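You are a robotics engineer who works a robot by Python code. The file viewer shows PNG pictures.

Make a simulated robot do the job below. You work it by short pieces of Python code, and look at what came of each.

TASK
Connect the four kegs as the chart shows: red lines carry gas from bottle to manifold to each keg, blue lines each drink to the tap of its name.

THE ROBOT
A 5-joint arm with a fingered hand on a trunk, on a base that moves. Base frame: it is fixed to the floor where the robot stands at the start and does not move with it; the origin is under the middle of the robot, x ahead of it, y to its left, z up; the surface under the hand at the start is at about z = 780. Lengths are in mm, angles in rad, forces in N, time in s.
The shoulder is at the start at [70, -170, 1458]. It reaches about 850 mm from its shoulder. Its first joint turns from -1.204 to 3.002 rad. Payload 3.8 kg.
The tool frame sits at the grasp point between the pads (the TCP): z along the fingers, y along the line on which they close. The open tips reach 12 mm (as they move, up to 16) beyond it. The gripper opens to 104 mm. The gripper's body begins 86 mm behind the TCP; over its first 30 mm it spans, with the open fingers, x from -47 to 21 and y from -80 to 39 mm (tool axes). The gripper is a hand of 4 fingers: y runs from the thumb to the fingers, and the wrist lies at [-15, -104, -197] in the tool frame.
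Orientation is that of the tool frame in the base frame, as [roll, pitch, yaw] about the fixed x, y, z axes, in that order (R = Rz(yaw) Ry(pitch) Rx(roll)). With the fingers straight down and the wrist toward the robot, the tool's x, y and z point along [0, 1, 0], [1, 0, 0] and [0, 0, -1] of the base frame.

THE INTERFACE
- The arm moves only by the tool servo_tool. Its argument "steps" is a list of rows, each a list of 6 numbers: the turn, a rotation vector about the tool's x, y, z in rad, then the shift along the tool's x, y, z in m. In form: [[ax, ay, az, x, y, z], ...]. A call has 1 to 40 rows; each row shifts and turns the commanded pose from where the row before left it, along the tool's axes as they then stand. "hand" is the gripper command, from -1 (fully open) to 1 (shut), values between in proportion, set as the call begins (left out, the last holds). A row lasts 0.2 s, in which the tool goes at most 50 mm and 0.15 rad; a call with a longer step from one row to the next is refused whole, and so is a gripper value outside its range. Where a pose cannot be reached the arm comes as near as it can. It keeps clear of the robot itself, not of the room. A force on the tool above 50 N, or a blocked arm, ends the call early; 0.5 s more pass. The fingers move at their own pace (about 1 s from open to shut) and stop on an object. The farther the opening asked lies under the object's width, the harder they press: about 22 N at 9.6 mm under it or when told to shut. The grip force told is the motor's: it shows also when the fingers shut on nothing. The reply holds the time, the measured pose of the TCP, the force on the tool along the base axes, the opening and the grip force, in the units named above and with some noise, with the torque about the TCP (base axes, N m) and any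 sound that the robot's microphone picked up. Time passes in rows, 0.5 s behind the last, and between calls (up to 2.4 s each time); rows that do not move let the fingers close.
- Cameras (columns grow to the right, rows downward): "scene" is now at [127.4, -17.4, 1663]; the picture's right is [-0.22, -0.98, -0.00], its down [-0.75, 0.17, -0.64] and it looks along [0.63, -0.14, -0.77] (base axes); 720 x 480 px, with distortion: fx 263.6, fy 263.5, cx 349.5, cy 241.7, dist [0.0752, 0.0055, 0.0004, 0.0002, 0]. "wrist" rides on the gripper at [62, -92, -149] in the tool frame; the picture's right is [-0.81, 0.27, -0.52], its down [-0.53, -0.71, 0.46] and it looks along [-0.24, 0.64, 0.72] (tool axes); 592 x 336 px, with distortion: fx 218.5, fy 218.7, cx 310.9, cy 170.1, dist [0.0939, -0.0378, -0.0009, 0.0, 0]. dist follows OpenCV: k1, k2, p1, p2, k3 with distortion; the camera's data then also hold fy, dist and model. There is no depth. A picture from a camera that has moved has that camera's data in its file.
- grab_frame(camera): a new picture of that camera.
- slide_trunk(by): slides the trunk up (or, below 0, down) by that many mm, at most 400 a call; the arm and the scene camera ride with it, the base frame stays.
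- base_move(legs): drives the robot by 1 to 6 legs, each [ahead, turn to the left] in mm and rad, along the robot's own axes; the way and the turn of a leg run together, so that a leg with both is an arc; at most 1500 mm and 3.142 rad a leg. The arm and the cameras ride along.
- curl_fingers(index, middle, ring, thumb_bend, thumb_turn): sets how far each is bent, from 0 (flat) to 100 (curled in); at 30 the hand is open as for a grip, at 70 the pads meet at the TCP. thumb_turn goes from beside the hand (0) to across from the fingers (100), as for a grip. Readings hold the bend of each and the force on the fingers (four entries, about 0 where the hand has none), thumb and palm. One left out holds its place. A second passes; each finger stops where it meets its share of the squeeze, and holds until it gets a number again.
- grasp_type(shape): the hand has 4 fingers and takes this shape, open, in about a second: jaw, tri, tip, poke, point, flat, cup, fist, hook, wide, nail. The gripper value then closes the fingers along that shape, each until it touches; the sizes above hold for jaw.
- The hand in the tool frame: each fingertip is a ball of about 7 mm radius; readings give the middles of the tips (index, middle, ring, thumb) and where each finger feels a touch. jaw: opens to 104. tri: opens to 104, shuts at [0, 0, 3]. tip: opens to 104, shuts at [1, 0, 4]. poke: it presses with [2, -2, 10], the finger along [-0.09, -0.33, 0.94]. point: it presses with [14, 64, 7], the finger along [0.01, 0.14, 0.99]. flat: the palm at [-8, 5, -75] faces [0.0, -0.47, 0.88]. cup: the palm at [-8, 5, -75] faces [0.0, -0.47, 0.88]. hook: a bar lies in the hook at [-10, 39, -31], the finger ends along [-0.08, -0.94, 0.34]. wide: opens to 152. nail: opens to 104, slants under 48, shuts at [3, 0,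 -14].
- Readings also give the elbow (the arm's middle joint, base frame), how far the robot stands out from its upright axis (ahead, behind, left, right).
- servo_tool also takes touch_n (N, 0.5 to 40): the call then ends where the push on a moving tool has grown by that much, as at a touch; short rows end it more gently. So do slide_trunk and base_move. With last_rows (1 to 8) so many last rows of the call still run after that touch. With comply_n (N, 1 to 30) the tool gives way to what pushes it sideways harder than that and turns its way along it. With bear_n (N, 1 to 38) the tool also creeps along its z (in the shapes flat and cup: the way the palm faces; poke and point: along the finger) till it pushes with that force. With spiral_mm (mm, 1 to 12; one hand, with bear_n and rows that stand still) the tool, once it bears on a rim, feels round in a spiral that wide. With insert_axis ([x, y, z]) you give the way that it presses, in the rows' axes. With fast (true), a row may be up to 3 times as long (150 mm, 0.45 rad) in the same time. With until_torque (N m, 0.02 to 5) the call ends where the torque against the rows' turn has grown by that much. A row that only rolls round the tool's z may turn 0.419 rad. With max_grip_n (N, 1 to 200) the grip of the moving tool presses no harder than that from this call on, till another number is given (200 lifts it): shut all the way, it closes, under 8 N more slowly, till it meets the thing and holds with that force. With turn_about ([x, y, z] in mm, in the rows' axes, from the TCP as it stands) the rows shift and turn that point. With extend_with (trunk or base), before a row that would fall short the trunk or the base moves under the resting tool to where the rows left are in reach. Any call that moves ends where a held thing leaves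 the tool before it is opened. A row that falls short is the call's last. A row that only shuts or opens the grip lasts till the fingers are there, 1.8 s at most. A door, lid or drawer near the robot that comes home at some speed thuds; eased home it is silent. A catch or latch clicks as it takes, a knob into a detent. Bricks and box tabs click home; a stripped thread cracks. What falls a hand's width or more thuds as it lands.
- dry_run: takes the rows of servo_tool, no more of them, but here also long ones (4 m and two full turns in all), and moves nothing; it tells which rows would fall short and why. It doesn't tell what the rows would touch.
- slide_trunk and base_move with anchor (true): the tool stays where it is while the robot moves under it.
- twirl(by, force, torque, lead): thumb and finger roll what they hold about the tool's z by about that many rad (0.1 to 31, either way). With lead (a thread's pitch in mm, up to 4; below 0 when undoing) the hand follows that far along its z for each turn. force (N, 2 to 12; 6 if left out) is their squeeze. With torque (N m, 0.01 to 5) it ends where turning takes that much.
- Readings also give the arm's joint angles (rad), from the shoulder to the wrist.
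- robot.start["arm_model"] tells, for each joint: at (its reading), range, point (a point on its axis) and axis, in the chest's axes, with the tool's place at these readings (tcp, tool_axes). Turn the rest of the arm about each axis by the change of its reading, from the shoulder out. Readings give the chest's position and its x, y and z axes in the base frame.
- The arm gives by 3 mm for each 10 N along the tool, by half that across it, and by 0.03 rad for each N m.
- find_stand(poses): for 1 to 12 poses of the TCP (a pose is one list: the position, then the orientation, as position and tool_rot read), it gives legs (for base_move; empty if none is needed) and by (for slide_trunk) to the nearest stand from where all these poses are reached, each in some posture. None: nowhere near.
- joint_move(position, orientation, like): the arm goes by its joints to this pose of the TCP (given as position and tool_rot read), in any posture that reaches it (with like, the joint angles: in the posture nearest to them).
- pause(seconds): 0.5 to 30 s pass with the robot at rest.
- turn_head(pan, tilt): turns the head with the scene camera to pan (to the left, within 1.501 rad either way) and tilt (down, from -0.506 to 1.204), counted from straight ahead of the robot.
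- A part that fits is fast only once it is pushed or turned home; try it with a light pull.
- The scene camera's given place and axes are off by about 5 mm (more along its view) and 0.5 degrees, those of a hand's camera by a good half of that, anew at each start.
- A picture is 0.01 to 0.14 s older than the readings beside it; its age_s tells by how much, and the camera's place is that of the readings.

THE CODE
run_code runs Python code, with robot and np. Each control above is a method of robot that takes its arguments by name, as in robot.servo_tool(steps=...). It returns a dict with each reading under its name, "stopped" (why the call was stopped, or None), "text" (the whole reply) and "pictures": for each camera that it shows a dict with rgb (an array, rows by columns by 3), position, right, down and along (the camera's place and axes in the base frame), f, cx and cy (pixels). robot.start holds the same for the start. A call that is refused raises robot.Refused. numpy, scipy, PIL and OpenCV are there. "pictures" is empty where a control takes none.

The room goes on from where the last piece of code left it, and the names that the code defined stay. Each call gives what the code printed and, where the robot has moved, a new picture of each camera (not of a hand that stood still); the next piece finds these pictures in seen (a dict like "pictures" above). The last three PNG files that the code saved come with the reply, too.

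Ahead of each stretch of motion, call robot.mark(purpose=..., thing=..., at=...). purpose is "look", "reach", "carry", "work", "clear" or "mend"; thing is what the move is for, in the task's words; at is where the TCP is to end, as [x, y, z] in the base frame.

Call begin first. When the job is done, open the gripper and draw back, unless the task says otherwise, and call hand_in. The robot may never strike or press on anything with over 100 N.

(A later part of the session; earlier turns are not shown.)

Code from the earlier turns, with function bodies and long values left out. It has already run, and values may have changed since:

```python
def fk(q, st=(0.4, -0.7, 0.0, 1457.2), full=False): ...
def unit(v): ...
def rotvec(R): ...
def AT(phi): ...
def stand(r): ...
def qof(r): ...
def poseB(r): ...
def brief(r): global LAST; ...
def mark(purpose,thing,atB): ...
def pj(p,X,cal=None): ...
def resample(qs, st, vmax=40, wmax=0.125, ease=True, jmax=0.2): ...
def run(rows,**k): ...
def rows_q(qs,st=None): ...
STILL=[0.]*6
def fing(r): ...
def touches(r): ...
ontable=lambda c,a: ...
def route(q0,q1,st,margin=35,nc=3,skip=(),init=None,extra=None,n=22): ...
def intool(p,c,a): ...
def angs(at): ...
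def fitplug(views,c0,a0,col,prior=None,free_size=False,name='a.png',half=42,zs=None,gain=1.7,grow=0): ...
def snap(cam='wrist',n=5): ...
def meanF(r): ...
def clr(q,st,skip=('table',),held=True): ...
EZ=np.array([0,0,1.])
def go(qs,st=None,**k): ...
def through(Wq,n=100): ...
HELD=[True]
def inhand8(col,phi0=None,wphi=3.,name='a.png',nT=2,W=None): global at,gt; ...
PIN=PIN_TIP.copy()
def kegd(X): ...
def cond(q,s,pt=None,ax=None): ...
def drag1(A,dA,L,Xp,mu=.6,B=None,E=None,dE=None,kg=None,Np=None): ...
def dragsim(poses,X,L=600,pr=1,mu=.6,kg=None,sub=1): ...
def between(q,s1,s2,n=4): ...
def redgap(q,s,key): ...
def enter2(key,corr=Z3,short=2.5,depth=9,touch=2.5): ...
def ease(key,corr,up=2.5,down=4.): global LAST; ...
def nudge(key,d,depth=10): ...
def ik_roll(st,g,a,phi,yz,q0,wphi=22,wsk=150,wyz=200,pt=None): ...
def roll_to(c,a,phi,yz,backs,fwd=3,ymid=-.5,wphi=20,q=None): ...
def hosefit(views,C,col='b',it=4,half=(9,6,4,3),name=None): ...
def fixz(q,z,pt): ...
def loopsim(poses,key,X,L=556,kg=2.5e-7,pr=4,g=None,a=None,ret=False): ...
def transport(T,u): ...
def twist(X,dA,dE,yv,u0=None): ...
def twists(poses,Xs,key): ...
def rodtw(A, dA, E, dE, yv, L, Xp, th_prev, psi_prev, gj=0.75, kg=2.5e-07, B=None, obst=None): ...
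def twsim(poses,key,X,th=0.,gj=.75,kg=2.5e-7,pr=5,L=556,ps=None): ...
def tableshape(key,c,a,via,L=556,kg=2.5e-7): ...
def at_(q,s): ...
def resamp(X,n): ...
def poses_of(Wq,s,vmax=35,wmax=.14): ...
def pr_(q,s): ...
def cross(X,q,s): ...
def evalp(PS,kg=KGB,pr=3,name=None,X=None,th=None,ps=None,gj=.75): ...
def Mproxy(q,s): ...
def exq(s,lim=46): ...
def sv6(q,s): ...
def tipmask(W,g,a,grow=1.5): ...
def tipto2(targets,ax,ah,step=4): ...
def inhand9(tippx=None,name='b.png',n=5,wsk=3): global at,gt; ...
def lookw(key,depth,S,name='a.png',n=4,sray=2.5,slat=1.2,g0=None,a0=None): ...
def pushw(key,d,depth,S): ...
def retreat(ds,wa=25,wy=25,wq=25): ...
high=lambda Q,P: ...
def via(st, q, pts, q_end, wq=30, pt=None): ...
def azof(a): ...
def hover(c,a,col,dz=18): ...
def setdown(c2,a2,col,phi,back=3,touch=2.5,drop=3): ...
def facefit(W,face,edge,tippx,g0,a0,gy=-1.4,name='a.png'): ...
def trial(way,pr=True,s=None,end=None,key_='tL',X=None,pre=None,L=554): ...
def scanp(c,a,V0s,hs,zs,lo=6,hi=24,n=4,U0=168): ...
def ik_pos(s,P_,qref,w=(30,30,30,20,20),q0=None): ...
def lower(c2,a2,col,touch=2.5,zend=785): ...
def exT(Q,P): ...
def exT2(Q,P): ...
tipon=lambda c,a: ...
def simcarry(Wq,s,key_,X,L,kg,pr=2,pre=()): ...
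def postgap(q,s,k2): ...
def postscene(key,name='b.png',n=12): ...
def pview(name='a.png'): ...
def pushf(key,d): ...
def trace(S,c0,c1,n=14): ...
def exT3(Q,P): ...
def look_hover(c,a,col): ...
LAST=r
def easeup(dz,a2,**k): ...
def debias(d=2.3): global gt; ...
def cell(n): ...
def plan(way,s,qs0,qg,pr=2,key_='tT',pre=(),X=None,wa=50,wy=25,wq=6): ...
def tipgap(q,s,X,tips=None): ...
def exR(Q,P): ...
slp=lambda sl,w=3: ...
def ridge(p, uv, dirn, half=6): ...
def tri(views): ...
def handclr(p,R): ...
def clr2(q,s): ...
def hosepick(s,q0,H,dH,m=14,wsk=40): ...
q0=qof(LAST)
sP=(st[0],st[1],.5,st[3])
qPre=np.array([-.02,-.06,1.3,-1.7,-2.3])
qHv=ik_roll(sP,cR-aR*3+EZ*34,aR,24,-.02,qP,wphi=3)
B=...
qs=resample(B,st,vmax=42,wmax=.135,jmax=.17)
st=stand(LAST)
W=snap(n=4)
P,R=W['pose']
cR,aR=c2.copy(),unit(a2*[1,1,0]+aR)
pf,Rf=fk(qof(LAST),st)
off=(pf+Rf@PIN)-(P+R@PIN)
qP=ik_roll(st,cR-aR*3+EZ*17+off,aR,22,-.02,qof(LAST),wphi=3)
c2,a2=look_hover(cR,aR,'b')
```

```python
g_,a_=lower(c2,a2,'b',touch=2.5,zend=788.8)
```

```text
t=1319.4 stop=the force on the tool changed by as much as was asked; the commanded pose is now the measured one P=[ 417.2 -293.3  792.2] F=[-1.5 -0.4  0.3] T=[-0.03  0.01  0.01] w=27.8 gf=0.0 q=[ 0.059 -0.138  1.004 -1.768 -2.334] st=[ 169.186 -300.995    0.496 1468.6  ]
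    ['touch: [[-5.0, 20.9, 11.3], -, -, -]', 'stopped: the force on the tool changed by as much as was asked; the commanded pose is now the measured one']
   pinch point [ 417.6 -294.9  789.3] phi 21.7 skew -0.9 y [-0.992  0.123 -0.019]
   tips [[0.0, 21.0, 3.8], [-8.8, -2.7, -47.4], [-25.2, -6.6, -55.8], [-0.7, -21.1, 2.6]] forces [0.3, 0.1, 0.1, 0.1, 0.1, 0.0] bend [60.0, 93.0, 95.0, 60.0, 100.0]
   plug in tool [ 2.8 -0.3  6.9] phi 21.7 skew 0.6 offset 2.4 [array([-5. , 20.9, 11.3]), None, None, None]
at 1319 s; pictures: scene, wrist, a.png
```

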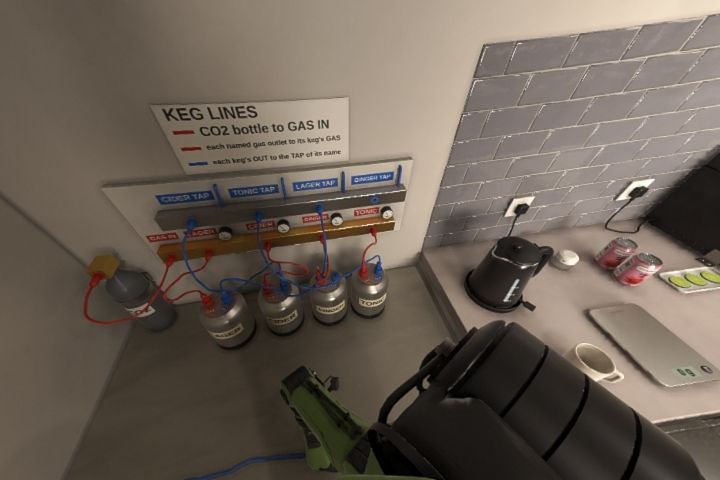

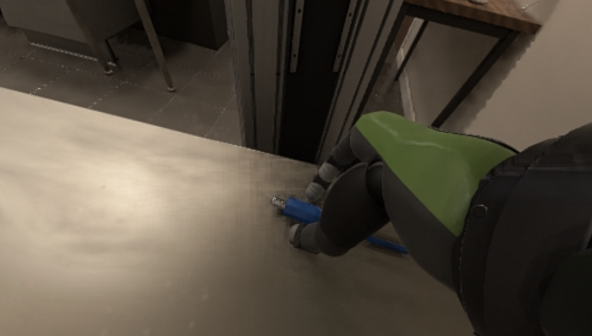

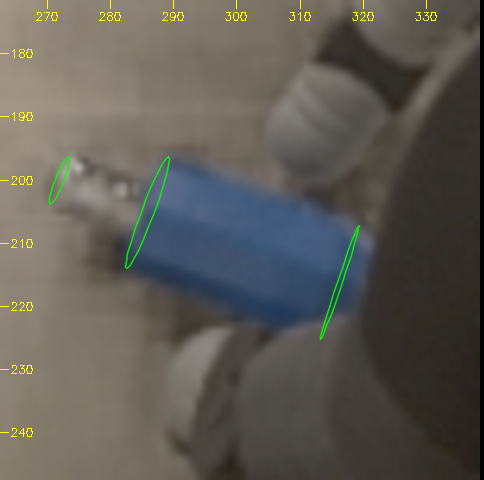

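```python
st=stand(LAST);q0=qof(LAST);p,R=fk(q0,st)
q1=ik_roll(st,p+R@PIN-EZ*1.8,a2,21.6,-.02,q0,wphi=3)
r=run(rows_q([q0,q1])+[STILL]*2,hand=.6);fing(r);T=touches(r)
W=snap(n=3);cc,aa=fitplug([W],c2,a2,'b',ontable,half=34,name='b.png',grow=-2);g_,a_=intool(W,cc,aa);of=(g_[2]-3.3)*a_[0]-(g_[0]-.3)*a_[2];print(g_.round(1),angs(a_),'offset',round(of,1),T,W['pose'][0].round(1))
```

```text
t=1320.5 stop=None P=[ 417.8 -292.   791.4] F=[ 0.1 -0.5  3.8] T=[-0.03  0.03  0.01] w=21.2 gf=4.0 q=[ 0.058 -0.138  1.005 -1.763 -2.353] st=[ 168.876 -300.934    0.496 1468.6  ]
    ['mean force: [-0.48, 0.19, 2.92]', 'touch: [[-1.2, 10.9, 5.8], -, -, [-0.9, -9.2, 3.5]]', "joints allow a turn about the tool's z of: [0.0, 0.0]"]
   tips [[0.7, 13.5, 2.9], [-7.2, -3.1, -53.1], [-25.6, -5.7, -62.2], [0.4, -12.7, 2.4]] forces [5.1, 0.0, 0.0, 0.0, 3.6, 0.0] bend [66.0, 97.0, 100.0, 63.0, 100.0]
[4.2 0.7 5.1] phi 20.7 skew 0.9 offset 0.3 [array([-1.2, 10.9,  5.8]), None, None, array([-0.9, -9.2,  3.5])] [ 417.8 -293.2  791.3]
at 1320 s; pictures: scene, wrist, b.png
```

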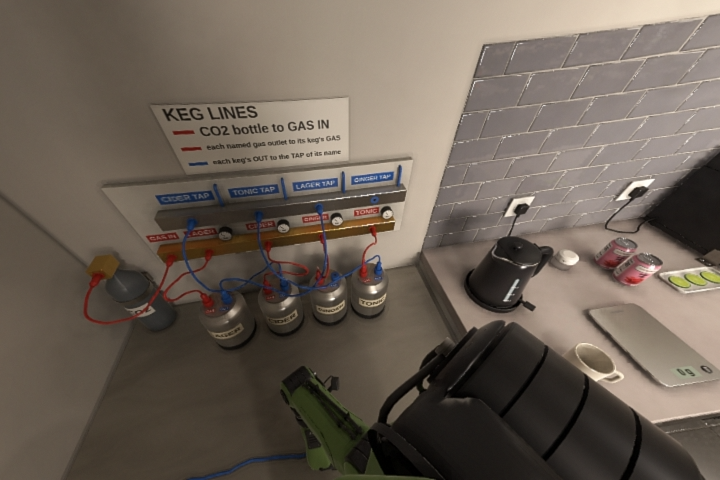

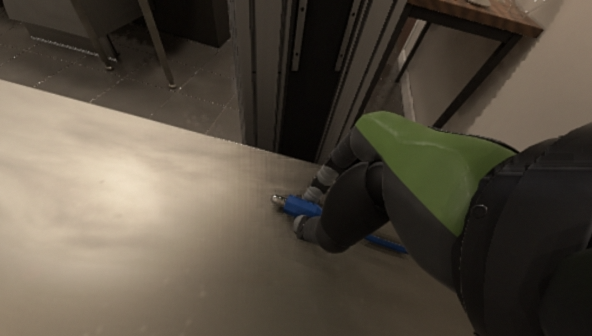

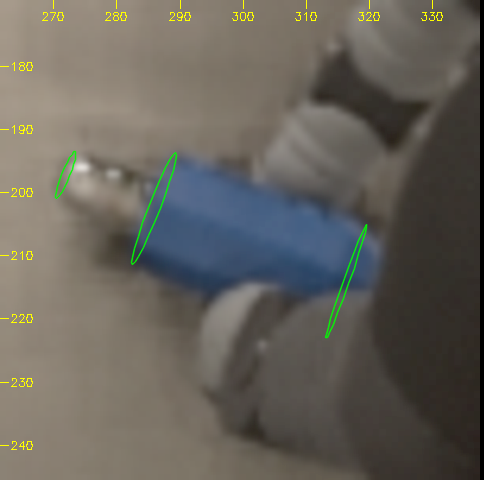

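```python
r=easeup(2.0,a2);print(touches(r),meanF(r))
r=run([STILL]*5,hand=1);fing(r);HELD[0]=True
gt,at=g_.copy(),a_.copy();inhand8('b',21.5,2,nT=0)
```

```text
t=1321.7 stop=stopped in row 3: the held thing left the tool; the commanded pose is now the measured one P=[ 417.1 -293.   792.4] F=[-0.2 -0.5  0.8] T=[-0.01 -0.    0.02] w=19.4 gf=0.1 q=[ 0.051 -0.138  1.021 -1.772 -2.354] st=[ 169.199 -301.094    0.496 1468.6  ]
    ['mean force: [0.07, -0.06, 0.68]', 'touch: [[-5.6, 17.9, 11.3], -, -, -]', "joints allow a turn about the tool's z of: [0.0, 0.0]", 'stopped in row 3: the held thing left the tool; the commanded pose is now the measured one']
   tips [[0.3, 17.3, 3.8], [-8.8, -4.3, -48.5], [-23.7, -7.1, -55.2], [0.0, -17.9, 2.9]] forces [1.0, 0.0, 0.0, 0.1, 0.0, 0.0] bend [61.0, 94.0, 95.0, 63.0, 100.0]
[array([-5.6, 17.9, 11.3]), None, None, None] [ 0.077 -0.051  0.68 ]
t=1323.3 stop=None P=[ 417.  -292.9  792. ] F=[-1.5 -1.  -0.5] T=[-0.02 -0.02  0.02] w=11.6 gf=9.4 q=[ 0.052 -0.138  1.019 -1.77  -2.354] st=[ 169.186 -300.995    0.496 1468.6  ]
    ['mean force: [-0.12, 0.07, 0.71]', 'touch: [[1.2, 8.2, 4.4], -, -, [-0.2, -8.1, 2.6]]', "joints allow a turn about the tool's z of: [0.0, 0.0]"]
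   tips [[0.6, 11.8, 3.8], [-9.1, -3.0, -55.8], [-24.9, -5.1, -64.1], [0.4, -14.0, 4.0]] forces [9.2, 0.1, 0.1, 0.0, 9.3, 0.0] bend [65.0, 99.0, 100.0, 66.0, 100.0]
   in hand [ 3.1 -0.3  5.6] phi 22.0 skew 0.8 offset 1.1 ym -0.3 cost 12.7 tip px [272.3 199.3] 9.2 [0.6, 11.8, 3.8] [0.4, -14.0, 4.0]
at 1323 s; pictures: scene, wrist, a.png
```

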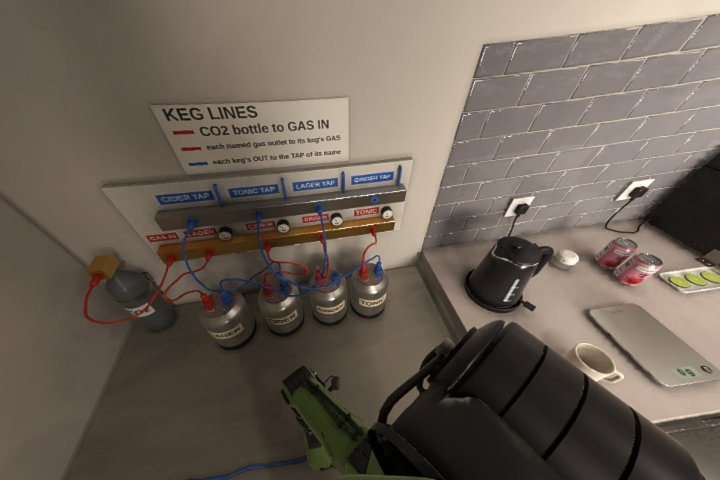

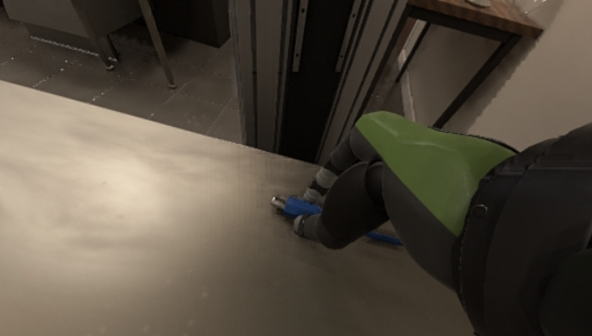

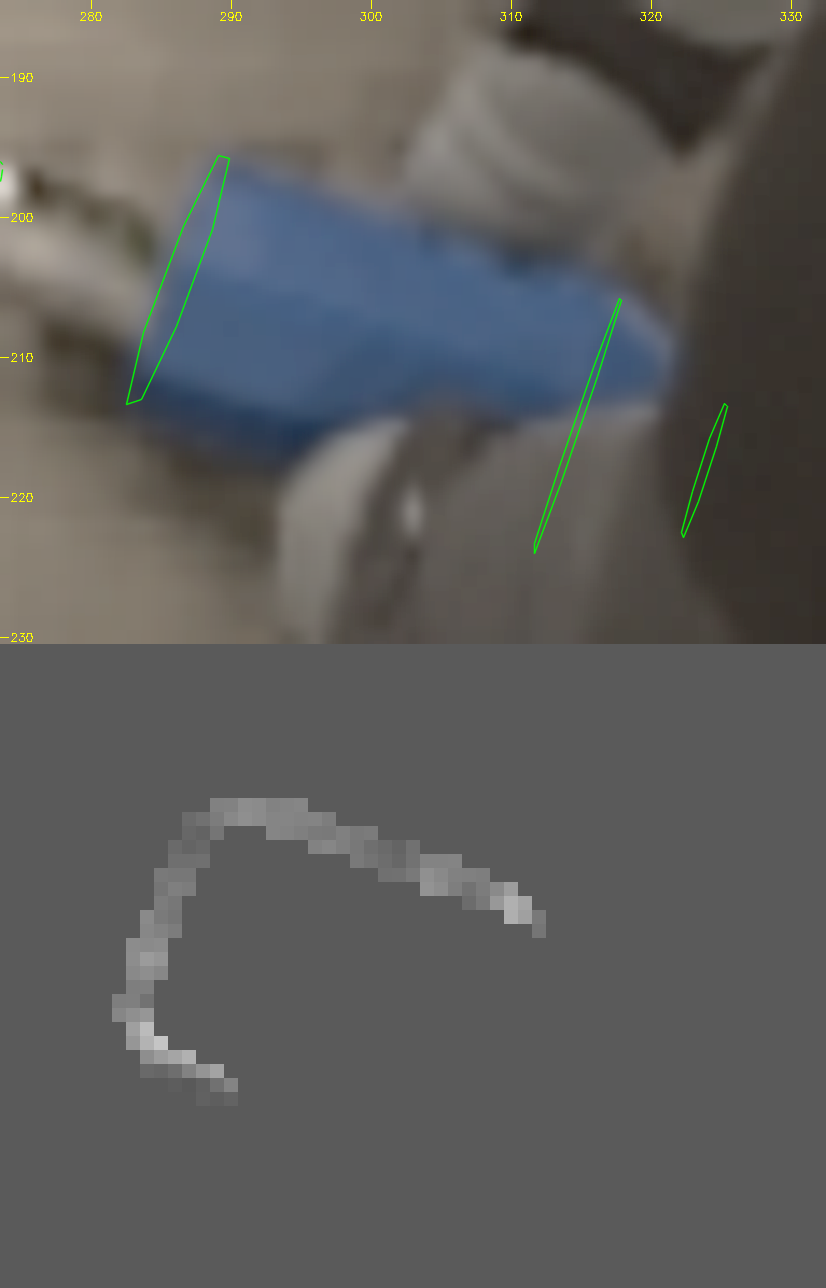

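```python
mark('mend','the blue line for GINGER: grip anew for a firm pinch',poseB(LAST)[0]+EZ)
st=stand(LAST);q0=qof(LAST);p,R=fk(q0,st);print(R[2,1])
q1=ik_roll(st,p+R@PIN+EZ*.7,a2,21.6,-.008,q0,wphi=3)
r=run([STILL]+rows_q([q0,q1])+[STILL]*2,hand=.58);fing(r);T=touches(r);HELD[0]=False
W=snap(n=3);cc,aa=fitplug([W],c2,a2,'b',ontable,half=34,name='b.png',grow=-2);g_,a_=intool(W,cc,aa);of=(g_[2]-3.3)*a_[0]-(g_[0]-.3)*a_[2];print(g_.round(1),angs(a_),'offset',round(of,1),T,W['pose'][0].round(1))
```

```text
-0.019789337150778585
t=1325.1 stop=None P=[ 418.5 -293.2  793.9] F=[-0.1  1.1  0.3] T=[-0.01  0.02 -0.02] w=22.6 gf=0.1 q=[ 0.059 -0.138  1.009 -1.777 -2.353] st=[ 169.186 -300.995    0.496 1468.6  ]
    ['mean force: [-0.15, -0.18, 0.24]', "joints allow a turn about the tool's z of: [0.0, 0.0]"]
   tips [[-0.6, 17.5, 3.7], [-8.9, -4.9, -48.6], [-24.9, -6.7, -55.9], [-0.4, -18.1, 3.1]] forces [0.0, 0.0, 0.0, 0.0, 0.1, 0.0] bend [61.0, 94.0, 95.0, 61.0, 100.0]
[ 2.6 -0.4  7. ] phi 21.3 skew -3.1 offset 2.6 [] [ 417.6 -294.   793.6]
at 1325 s; pictures: scene, wrist, b.png
```

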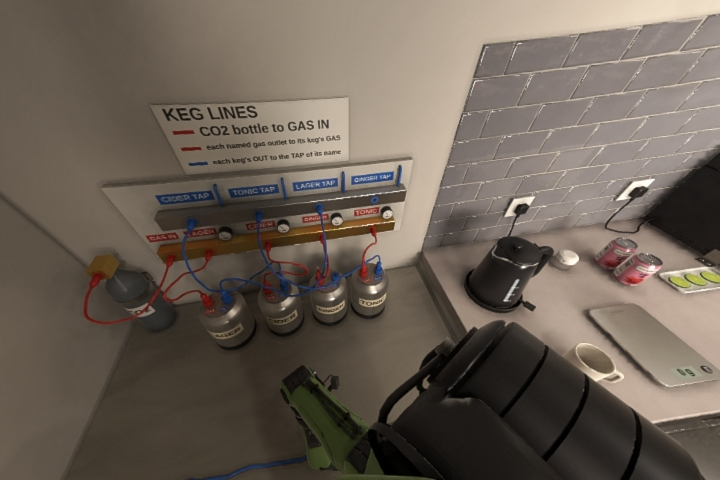

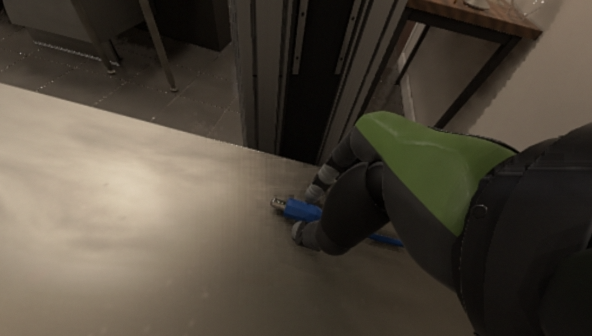

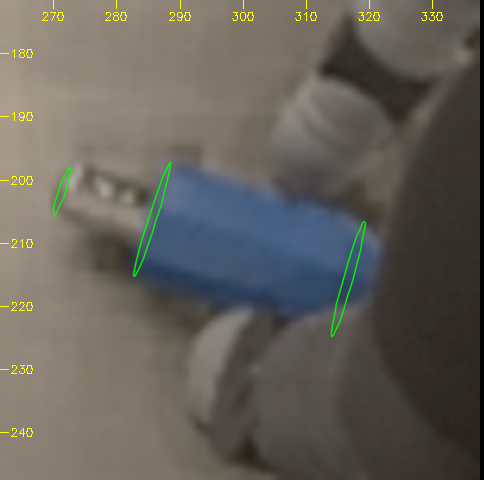

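```python
r=run([[0,0,0,-.00033,0,.00084]]+[STILL]*2);fing(r);T=touches(r)
W=snap(n=4);cc,aa=fitplug([W],c2,a2,'b',ontable,half=34,name='b.png',grow=-2);g_,a_=intool(W,cc,aa);of=(g_[2]-3.3)*a_[0]-(g_[0]-.3)*a_[2];print(g_.round(1),angs(a_),'offset',round(of,1),T,W['pose'][0].round(1),pj(W,cc+aa*27).round(1))
if not T and of<2.3:
    r=run([STILL]*5,hand=1);fing(r);HELD[0]=True
    gt,at=g_.copy(),a_.copy();inhand8('b',21.5,2,nT=0)
```

```text
t=1325.8 stop=None P=[ 417.2 -293.1  792.7] F=[-0.2 -0.2  0.8] T=[ 0.    0.   -0.01] w=22.6 gf=0.0 q=[ 0.063 -0.138  1.002 -1.773 -2.353] st=[ 169.174 -300.896    0.496 1468.6  ]
    ['mean force: [-0.57, 0.19, 1.16]', 'touch: [[-4.3, 19.3, 11.0], -, -, -]', "joints allow a turn about the tool's z of: [0.0, 0.0]"]
   tips [[-0.6, 17.5, 3.7], [-8.0, -3.7, -47.3], [-24.9, -6.7, -55.9], [-0.4, -18.1, 3.1]] forces [0.6, 0.0, 0.0, 0.1, 0.0, 0.0] bend [61.0, 93.0, 95.0, 61.0, 100.0]
[ 3.2 -0.6  5.8] phi 21.3 skew -2.5 offset 1.2 [array([-4.3, 19.3, 11. ]), None, None, None] [ 417.2 -295.   792.2] [271.2 200.9]
at 1326 s; pictures: scene, wrist, b.png
```

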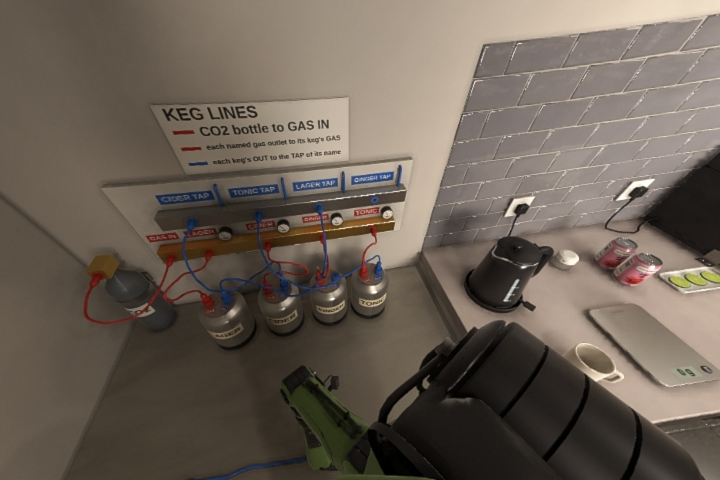

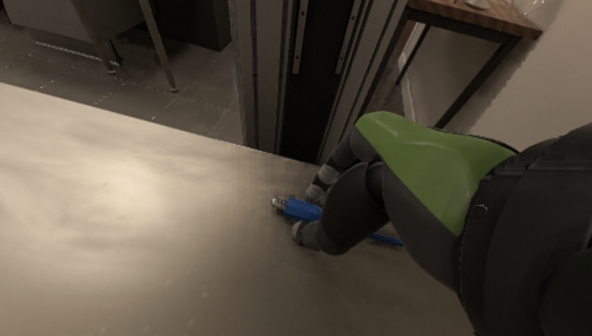

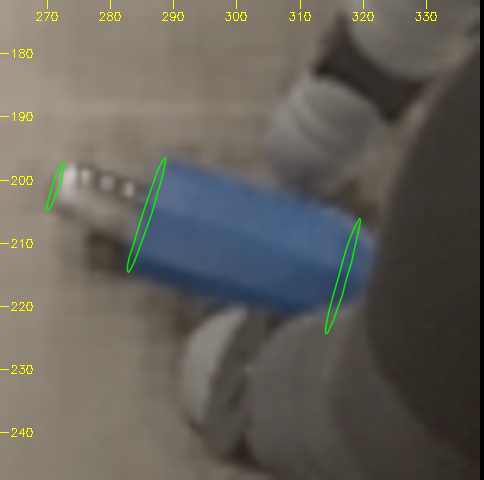

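```python
r=run([[0,0,0,.0002,0,-.00052]]+[STILL]*2);fing(r);T=touches(r);print(T)
if not T:
    r=run([STILL]*5,hand=1);fing(r);HELD[0]=True
    gt,at=g_.copy(),a_.copy();inhand8('b',21.5,2,nT=0)
```

```text
t=1326.5 stop=None P=[ 417.1 -293.1  792.8] F=[-0.5  0.3  0.3] T=[-0.05 -0.02 -0.01] w=21.5 gf=0.1 q=[ 0.061 -0.138  1.002 -1.773 -2.353] st=[ 169.074 -300.909    0.496 1468.6  ]
    ['mean force: [-0.57, 0.23, 0.84]', 'touch: [[-4.4, 19.1, 11.3], -, -, -]', "joints allow a turn about the tool's z of: [0.0, 0.0]"]
   tips [[-0.6, 17.5, 3.7], [-8.0, -3.7, -47.3], [-24.9, -6.7, -55.9], [-0.4, -18.1, 3.1]] forces [0.6, 0.0, 0.0, 0.0, 0.0, 0.1] bend [61.0, 93.0, 95.0, 61.0, 100.0]
[array([-4.4, 19.1, 11.3]), None, None, None]
at 1327 s; pictures: scene, wrist
```

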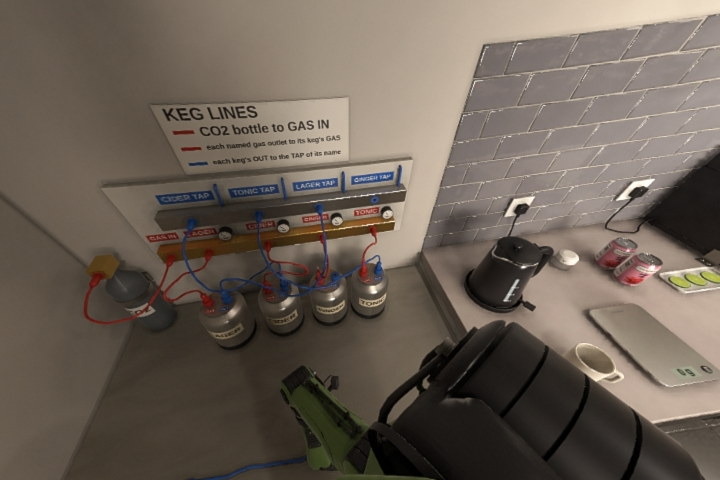

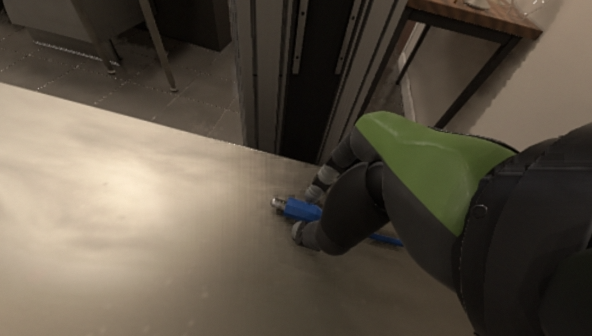

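```python
r=run([[0,0,0,.00025,0,-.00065]]+[STILL]*2);fing(r);T=touches(r);print(T)
if not T:
    W=snap(n=3);cc,aa=fitplug([W],c2,a2,'b',ontable,half=34,name='b.png',grow=-2);g_,a_=intool(W,cc,aa);of=(g_[2]-3.3)*a_[0]-(g_[0]-.3)*a_[2];print(g_.round(1),angs(a_),'offset',round(of,1),W['pose'][0].round(1),pj(W,cc+aa*27).round(1))
    r=run([STILL]*5,hand=1);fing(r);HELD[0]=True
    gt,at=g_.copy(),a_.copy();inhand8('b',21.5,2,nT=0)
```

```text
t=1327.2 stop=None P=[ 417.1 -293.4  794.2] F=[ 0.5 -0.1  0. ] T=[-0.03 -0.   -0.02] w=21.4 gf=0.0 q=[ 0.059 -0.138  1.009 -1.778 -2.353] st=[ 169.186 -300.995    0.496 1468.6  ]
    ['mean force: [0.17, -0.06, -0.13]', "joints allow a turn about the tool's z of: [0.0, 0.0]"]
   tips [[0.5, 16.9, 4.5], [-8.0, -3.7, -47.3], [-24.9, -6.7, -55.9], [-0.4, -18.1, 3.1]] forces [0.0, 0.1, 0.0, 0.0, 0.0, 0.0] bend [61.0, 93.0, 95.0, 61.0, 100.0]
[]
[ 2.5 -0.3  7.5] phi 21.3 skew -3.4 offset 3.1 [ 417.1 -294.8  794.1] [271.1 202.1]
t=1329.1 stop=None P=[ 417.3 -293.4  794.3] F=[-0.1  0.4  0.8] T=[-0.02 -0.04 -0.02] w=10.8 gf=22.0 q=[ 0.059 -0.138  1.009 -1.778 -2.353] st=[ 169.186 -300.995    0.496 1468.6  ]
    ['mean force: [0.11, 0.18, 0.19]', 'touch: [[0.4, 6.9, 4.5], -, -, [0.1, -7.2, 2.3]]', "joints allow a turn about the tool's z of: [0.0, 0.0]"]
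   tips [[2.5, 11.3, 3.9], [-8.0, -2.4, -58.0], [-25.7, -6.1, -65.2], [-1.5, -13.1, 2.4]] forces [20.8, 0.0, 0.0, 0.0, 20.8, 0.1] bend [67.0, 100.0, 100.0, 64.0, 100.0]
   in hand [ 1.9 -0.2  8.5] phi 22.3 skew -3.8 offset 4.1 ym -0.3 cost 20.0 tip px [271.2 203.2] 20.8 [2.5, 11.3, 3.9] [-1.5, -13.1, 2.4]
at 1329 s; pictures: scene, wrist, b.png, a.png
```

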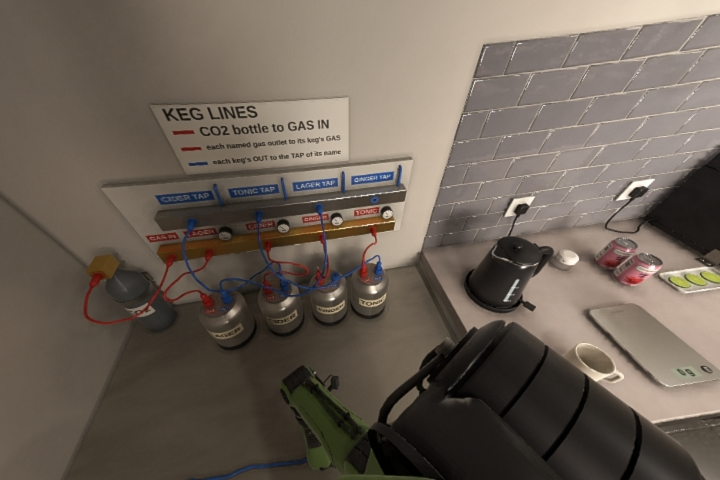

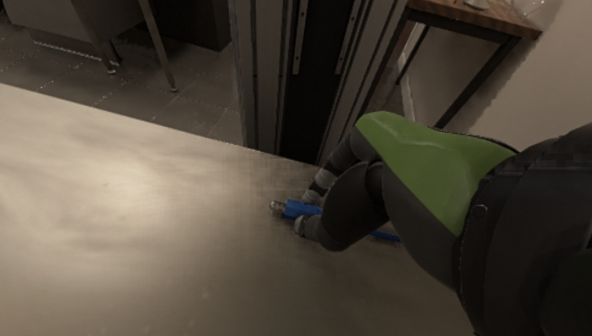

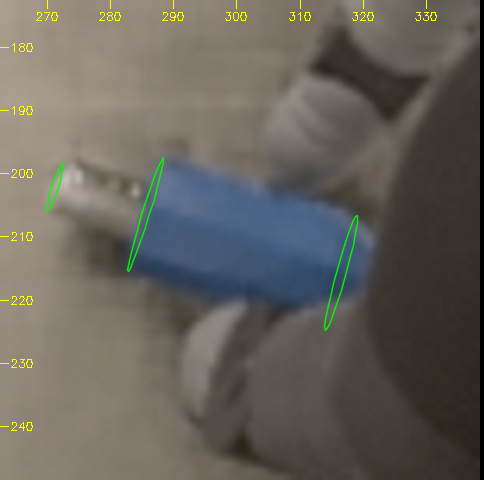

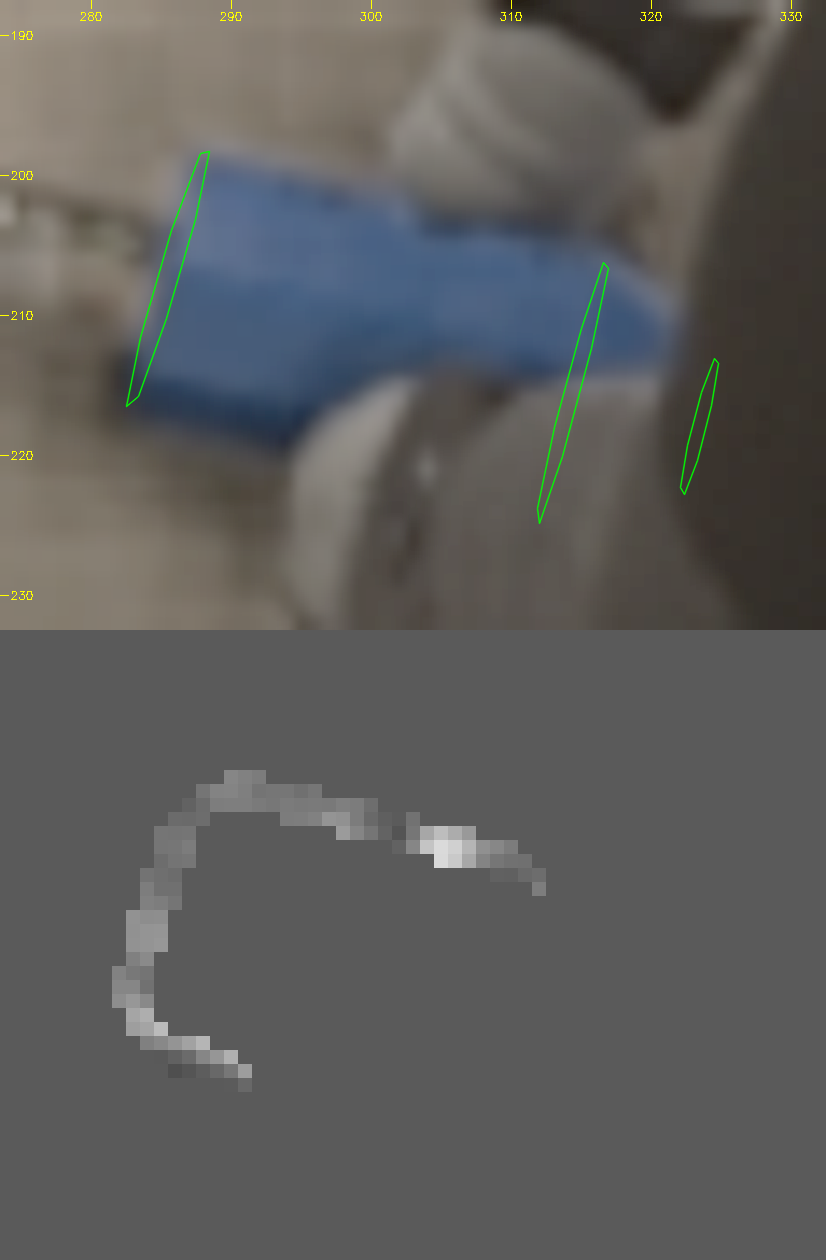

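```python
mark('mend','the blue line for GINGER: seat the pinch lower',poseB(LAST)[0]-EZ*1.5)
st=stand(LAST);q0=qof(LAST);p,R=fk(q0,st)
q1=ik_roll(st,p+R@PIN-EZ*3.4,unit(aa*[1,1,0]+a2),21.3,0.,q0,wphi=3)
r=run([STILL]*3+rows_q([q0,q1])+[STILL]*2,hand=.58);fing(r);HELD[0]=False
W=snap(n=3);cc,aa=fitplug([W],c2,a2,'b',ontable,half=34,name='b.png',grow=-2);g_,a_=intool(W,cc,aa);of=(g_[2]-3.3)*a_[0]-(g_[0]-.3)*a_[2];print(g_.round(1),angs(a_),'offset',round(of,1),touches(r),W['pose'][0].round(1),pj(W,cc+aa*27).round(1))
```

```text
t=1331.4 stop=None P=[ 419.5 -292.8  791.9] F=[-0.4  1.9  8. ] T=[ 0.03 -0.12  0.04] w=20.8 gf=0.0 q=[ 0.065 -0.136  1.    -1.777 -2.395] st=[ 168.627 -300.563    0.496 1468.6  ]
    ['mean force: [0.12, 0.98, 6.91]', 'touch: [[-4.8, 18.7, 11.1], -, -, [-4.7, -18.6, 10.9]]', "joints allow a turn about the tool's z of: [0.0, 0.0]"]
   tips [[0.3, 17.4, 3.6], [-8.9, -4.7, -47.5], [-25.1, -6.5, -55.8], [0.9, -18.2, 3.6]] forces [1.4, 0.0, 0.1, 0.0, 6.6, 0.0] bend [61.0, 93.0, 95.0, 62.0, 100.0]
[4.3 0.  5. ] phi 20.0 skew -3.6 offset 0.2 [array([-4.8, 18.7, 11.1]), None, None, array([ -4.7, -18.6,  10.9])] [ 418.6 -294.7  791.2] [270.6 199.4]
at 1331 s; pictures: scene, wrist, b.png
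```

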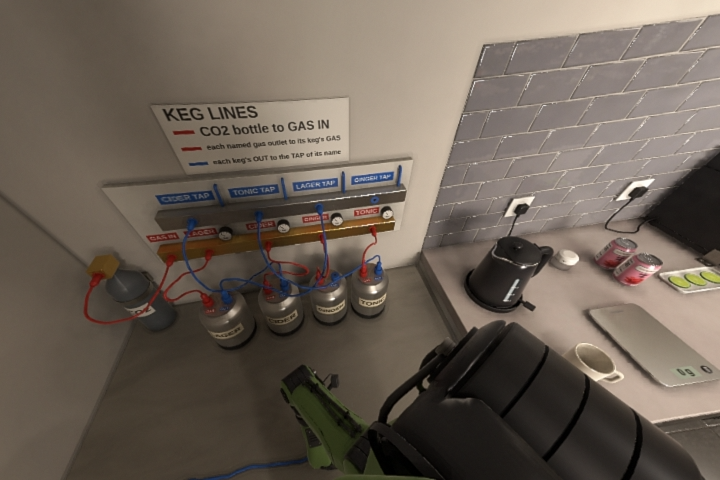

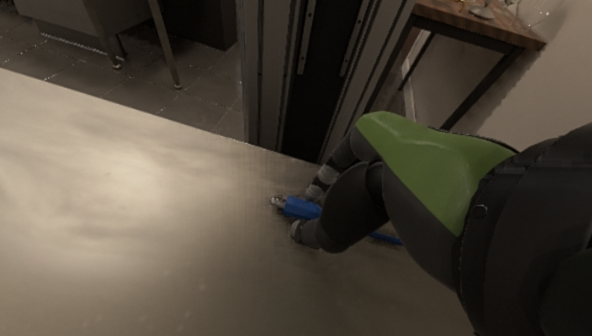

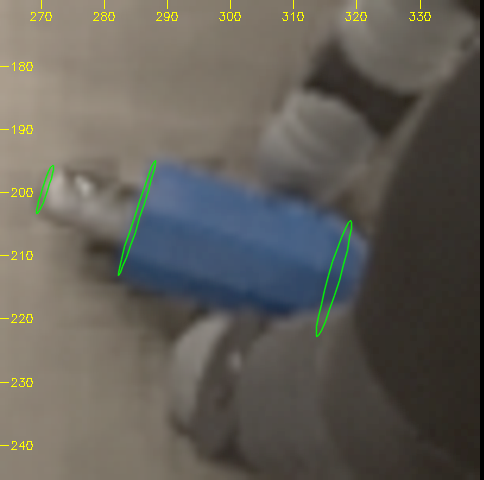

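```python
r=easeup(2.0,unit(aa*[1,1,0]));T=touches(r)
W=snap(n=4);cc,aa=fitplug([W],c2,a2,'b',ontable,half=34,name='b.png',grow=-2);g_,a_=intool(W,cc,aa);of=(g_[2]-3.3)*a_[0]-(g_[0]-.3)*a_[2];print(g_.round(1),angs(a_),'offset',round(of,1),T,W['pose'][0].round(1),pj(W,cc+aa*27).round(1),W['pose'][1][2,1])
```

```text
t=1332.2 stop=None P=[ 417.5 -293.4  792.8] F=[ 0.1 -0.4  2.2] T=[ 0.02 -0.05  0.  ] w=19.9 gf=0.1 q=[ 0.059 -0.136  1.009 -1.78  -2.395] st=[ 168.752 -300.748    0.496 1468.5  ]
    ['mean force: [0.09, 0.55, 2.45]', 'touch: [-, -, -, [-5.9, -19.7, 11.5]]', "joints allow a turn about the tool's z of: [0.0, 0.0]"]
   tips [[0.3, 17.4, 3.6], [-8.9, -4.7, -47.5], [-25.1, -6.5, -55.8], [0.3, -17.5, 2.7]] forces [0.0, 0.0, 0.0, 0.0, 2.5, 0.0] bend [61.0, 93.0, 95.0, 63.0, 100.0]
[ 3.2 -0.4  6. ] phi 20.0 skew -4.0 offset 1.6 [None, None, None, array([ -5.9, -19.7,  11.5])] [ 418.6 -294.9  792.6] [270.9 201.2] 0.001553433252684258
at 1332 s; pictures: scene, wrist, b.png
```

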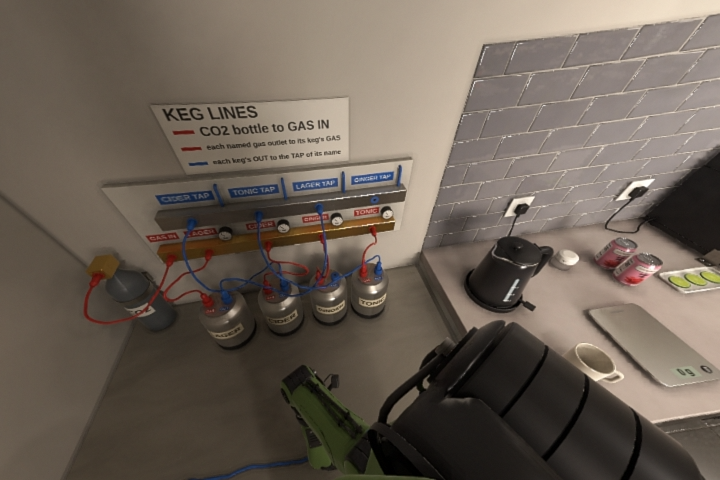

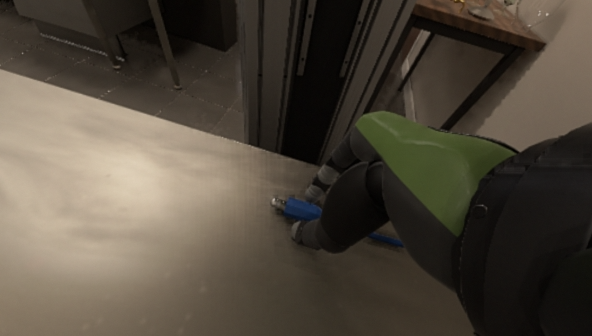

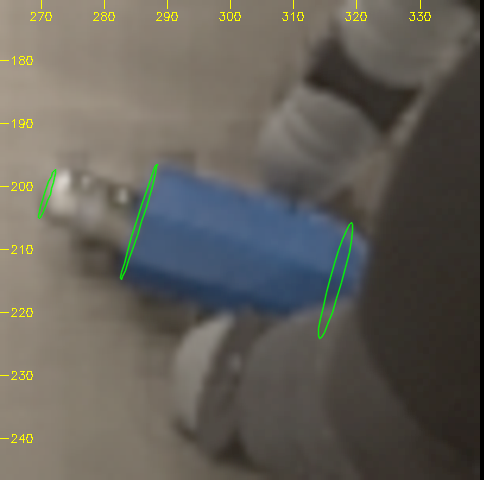

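```python
st=stand(LAST);q0=qof(LAST);p,R=fk(q0,st)
q1=ik_roll(st,p+R@PIN+EZ*.7,unit(R@AT(20.5)),20.5,R[2,1]-.016,q0,wphi=3)
r=run(rows_q([q0,q1])+[STILL]*2);fing(r);T=touches(r)
W=snap(n=4);cc,aa=fitplug([W],c2,a2,'b',ontable,half=34,name='b.png',grow=-2);g_,a_=intool(W,cc,aa);of=(g_[2]-3.3)*a_[0]-(g_[0]-.3)*a_[2];print(g_.round(1),angs(a_),'offset',round(of,1),T,W['pose'][0].round(1),pj(W,cc+aa*27).round(1),W['pose'][1][2,1])
if not T and of<2.4:
    r=run([STILL]*5,hand=1);fing(r);HELD[0]=True
    gt,at=g_.copy(),a_.copy();inhand8('b',21.,2,nT=0)
```

```text
t=1333.2 stop=None P=[ 417.1 -293.3  792.5] F=[ 0.5 -0.5  0.3] T=[-0.03 -0.03  0.04] w=21.6 gf=0.0 q=[ 0.04  -0.136  1.042 -1.775 -2.398] st=[ 169.285 -300.983    0.496 1468.6  ]
    ['mean force: [-0.02, 0.05, 0.03]', "joints allow a turn about the tool's z of: [0.0, 0.0]"]
   tips [[0.3, 17.4, 3.6], [-8.9, -4.7, -47.5], [-25.1, -6.5, -55.8], [0.4, -18.8, 3.2]] forces [0.0, 0.0, 0.0, 0.1, 0.1, 0.0] bend [61.0, 93.0, 95.0, 61.0, 100.0]
[ 3.3 -0.6  5.8] phi 19.2 skew -4.0 offset 1.4 [] [ 417.  -295.   792.4] [270.9 201. ] -0.012628290503908304
t=1335.1 stop=None P=[ 417.1 -293.3  792.7] F=[-0.1 -1.1  0.6] T=[0.03 0.03 0.04] w=9.5 gf=21.6 q=[ 0.04  -0.136  1.044 -1.777 -2.398] st=[ 169.174 -300.896    0.496 1468.6  ]
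    ['mean force: [-0.23, -0.04, 0.27]', 'touch: [[1.1, 7.9, 3.6], -, -, [0.6, -7.2, 2.9]]', "joints allow a turn about the tool's z of: [0.0, 0.0]"]
   tips [[1.6, 10.6, 3.4], [-8.3, -3.3, -58.1], [-25.2, -5.2, -64.4], [0.4, -12.8, 3.2]] forces [20.5, 0.1, 0.0, 0.0, 20.5, 0.1] bend [66.0, 100.0, 100.0, 66.0, 100.0]
   in hand [ 2.3 -0.1  7.5] phi 21.5 skew -2.3 offset 3.2 ym -0.1 cost 12.4 tip px [271.6 201.6] 20.5 [1.6, 10.6, 3.4] [0.4, -12.8, 3.2]
at 1335 s; pictures: scene, wrist, b.png, a.png
```

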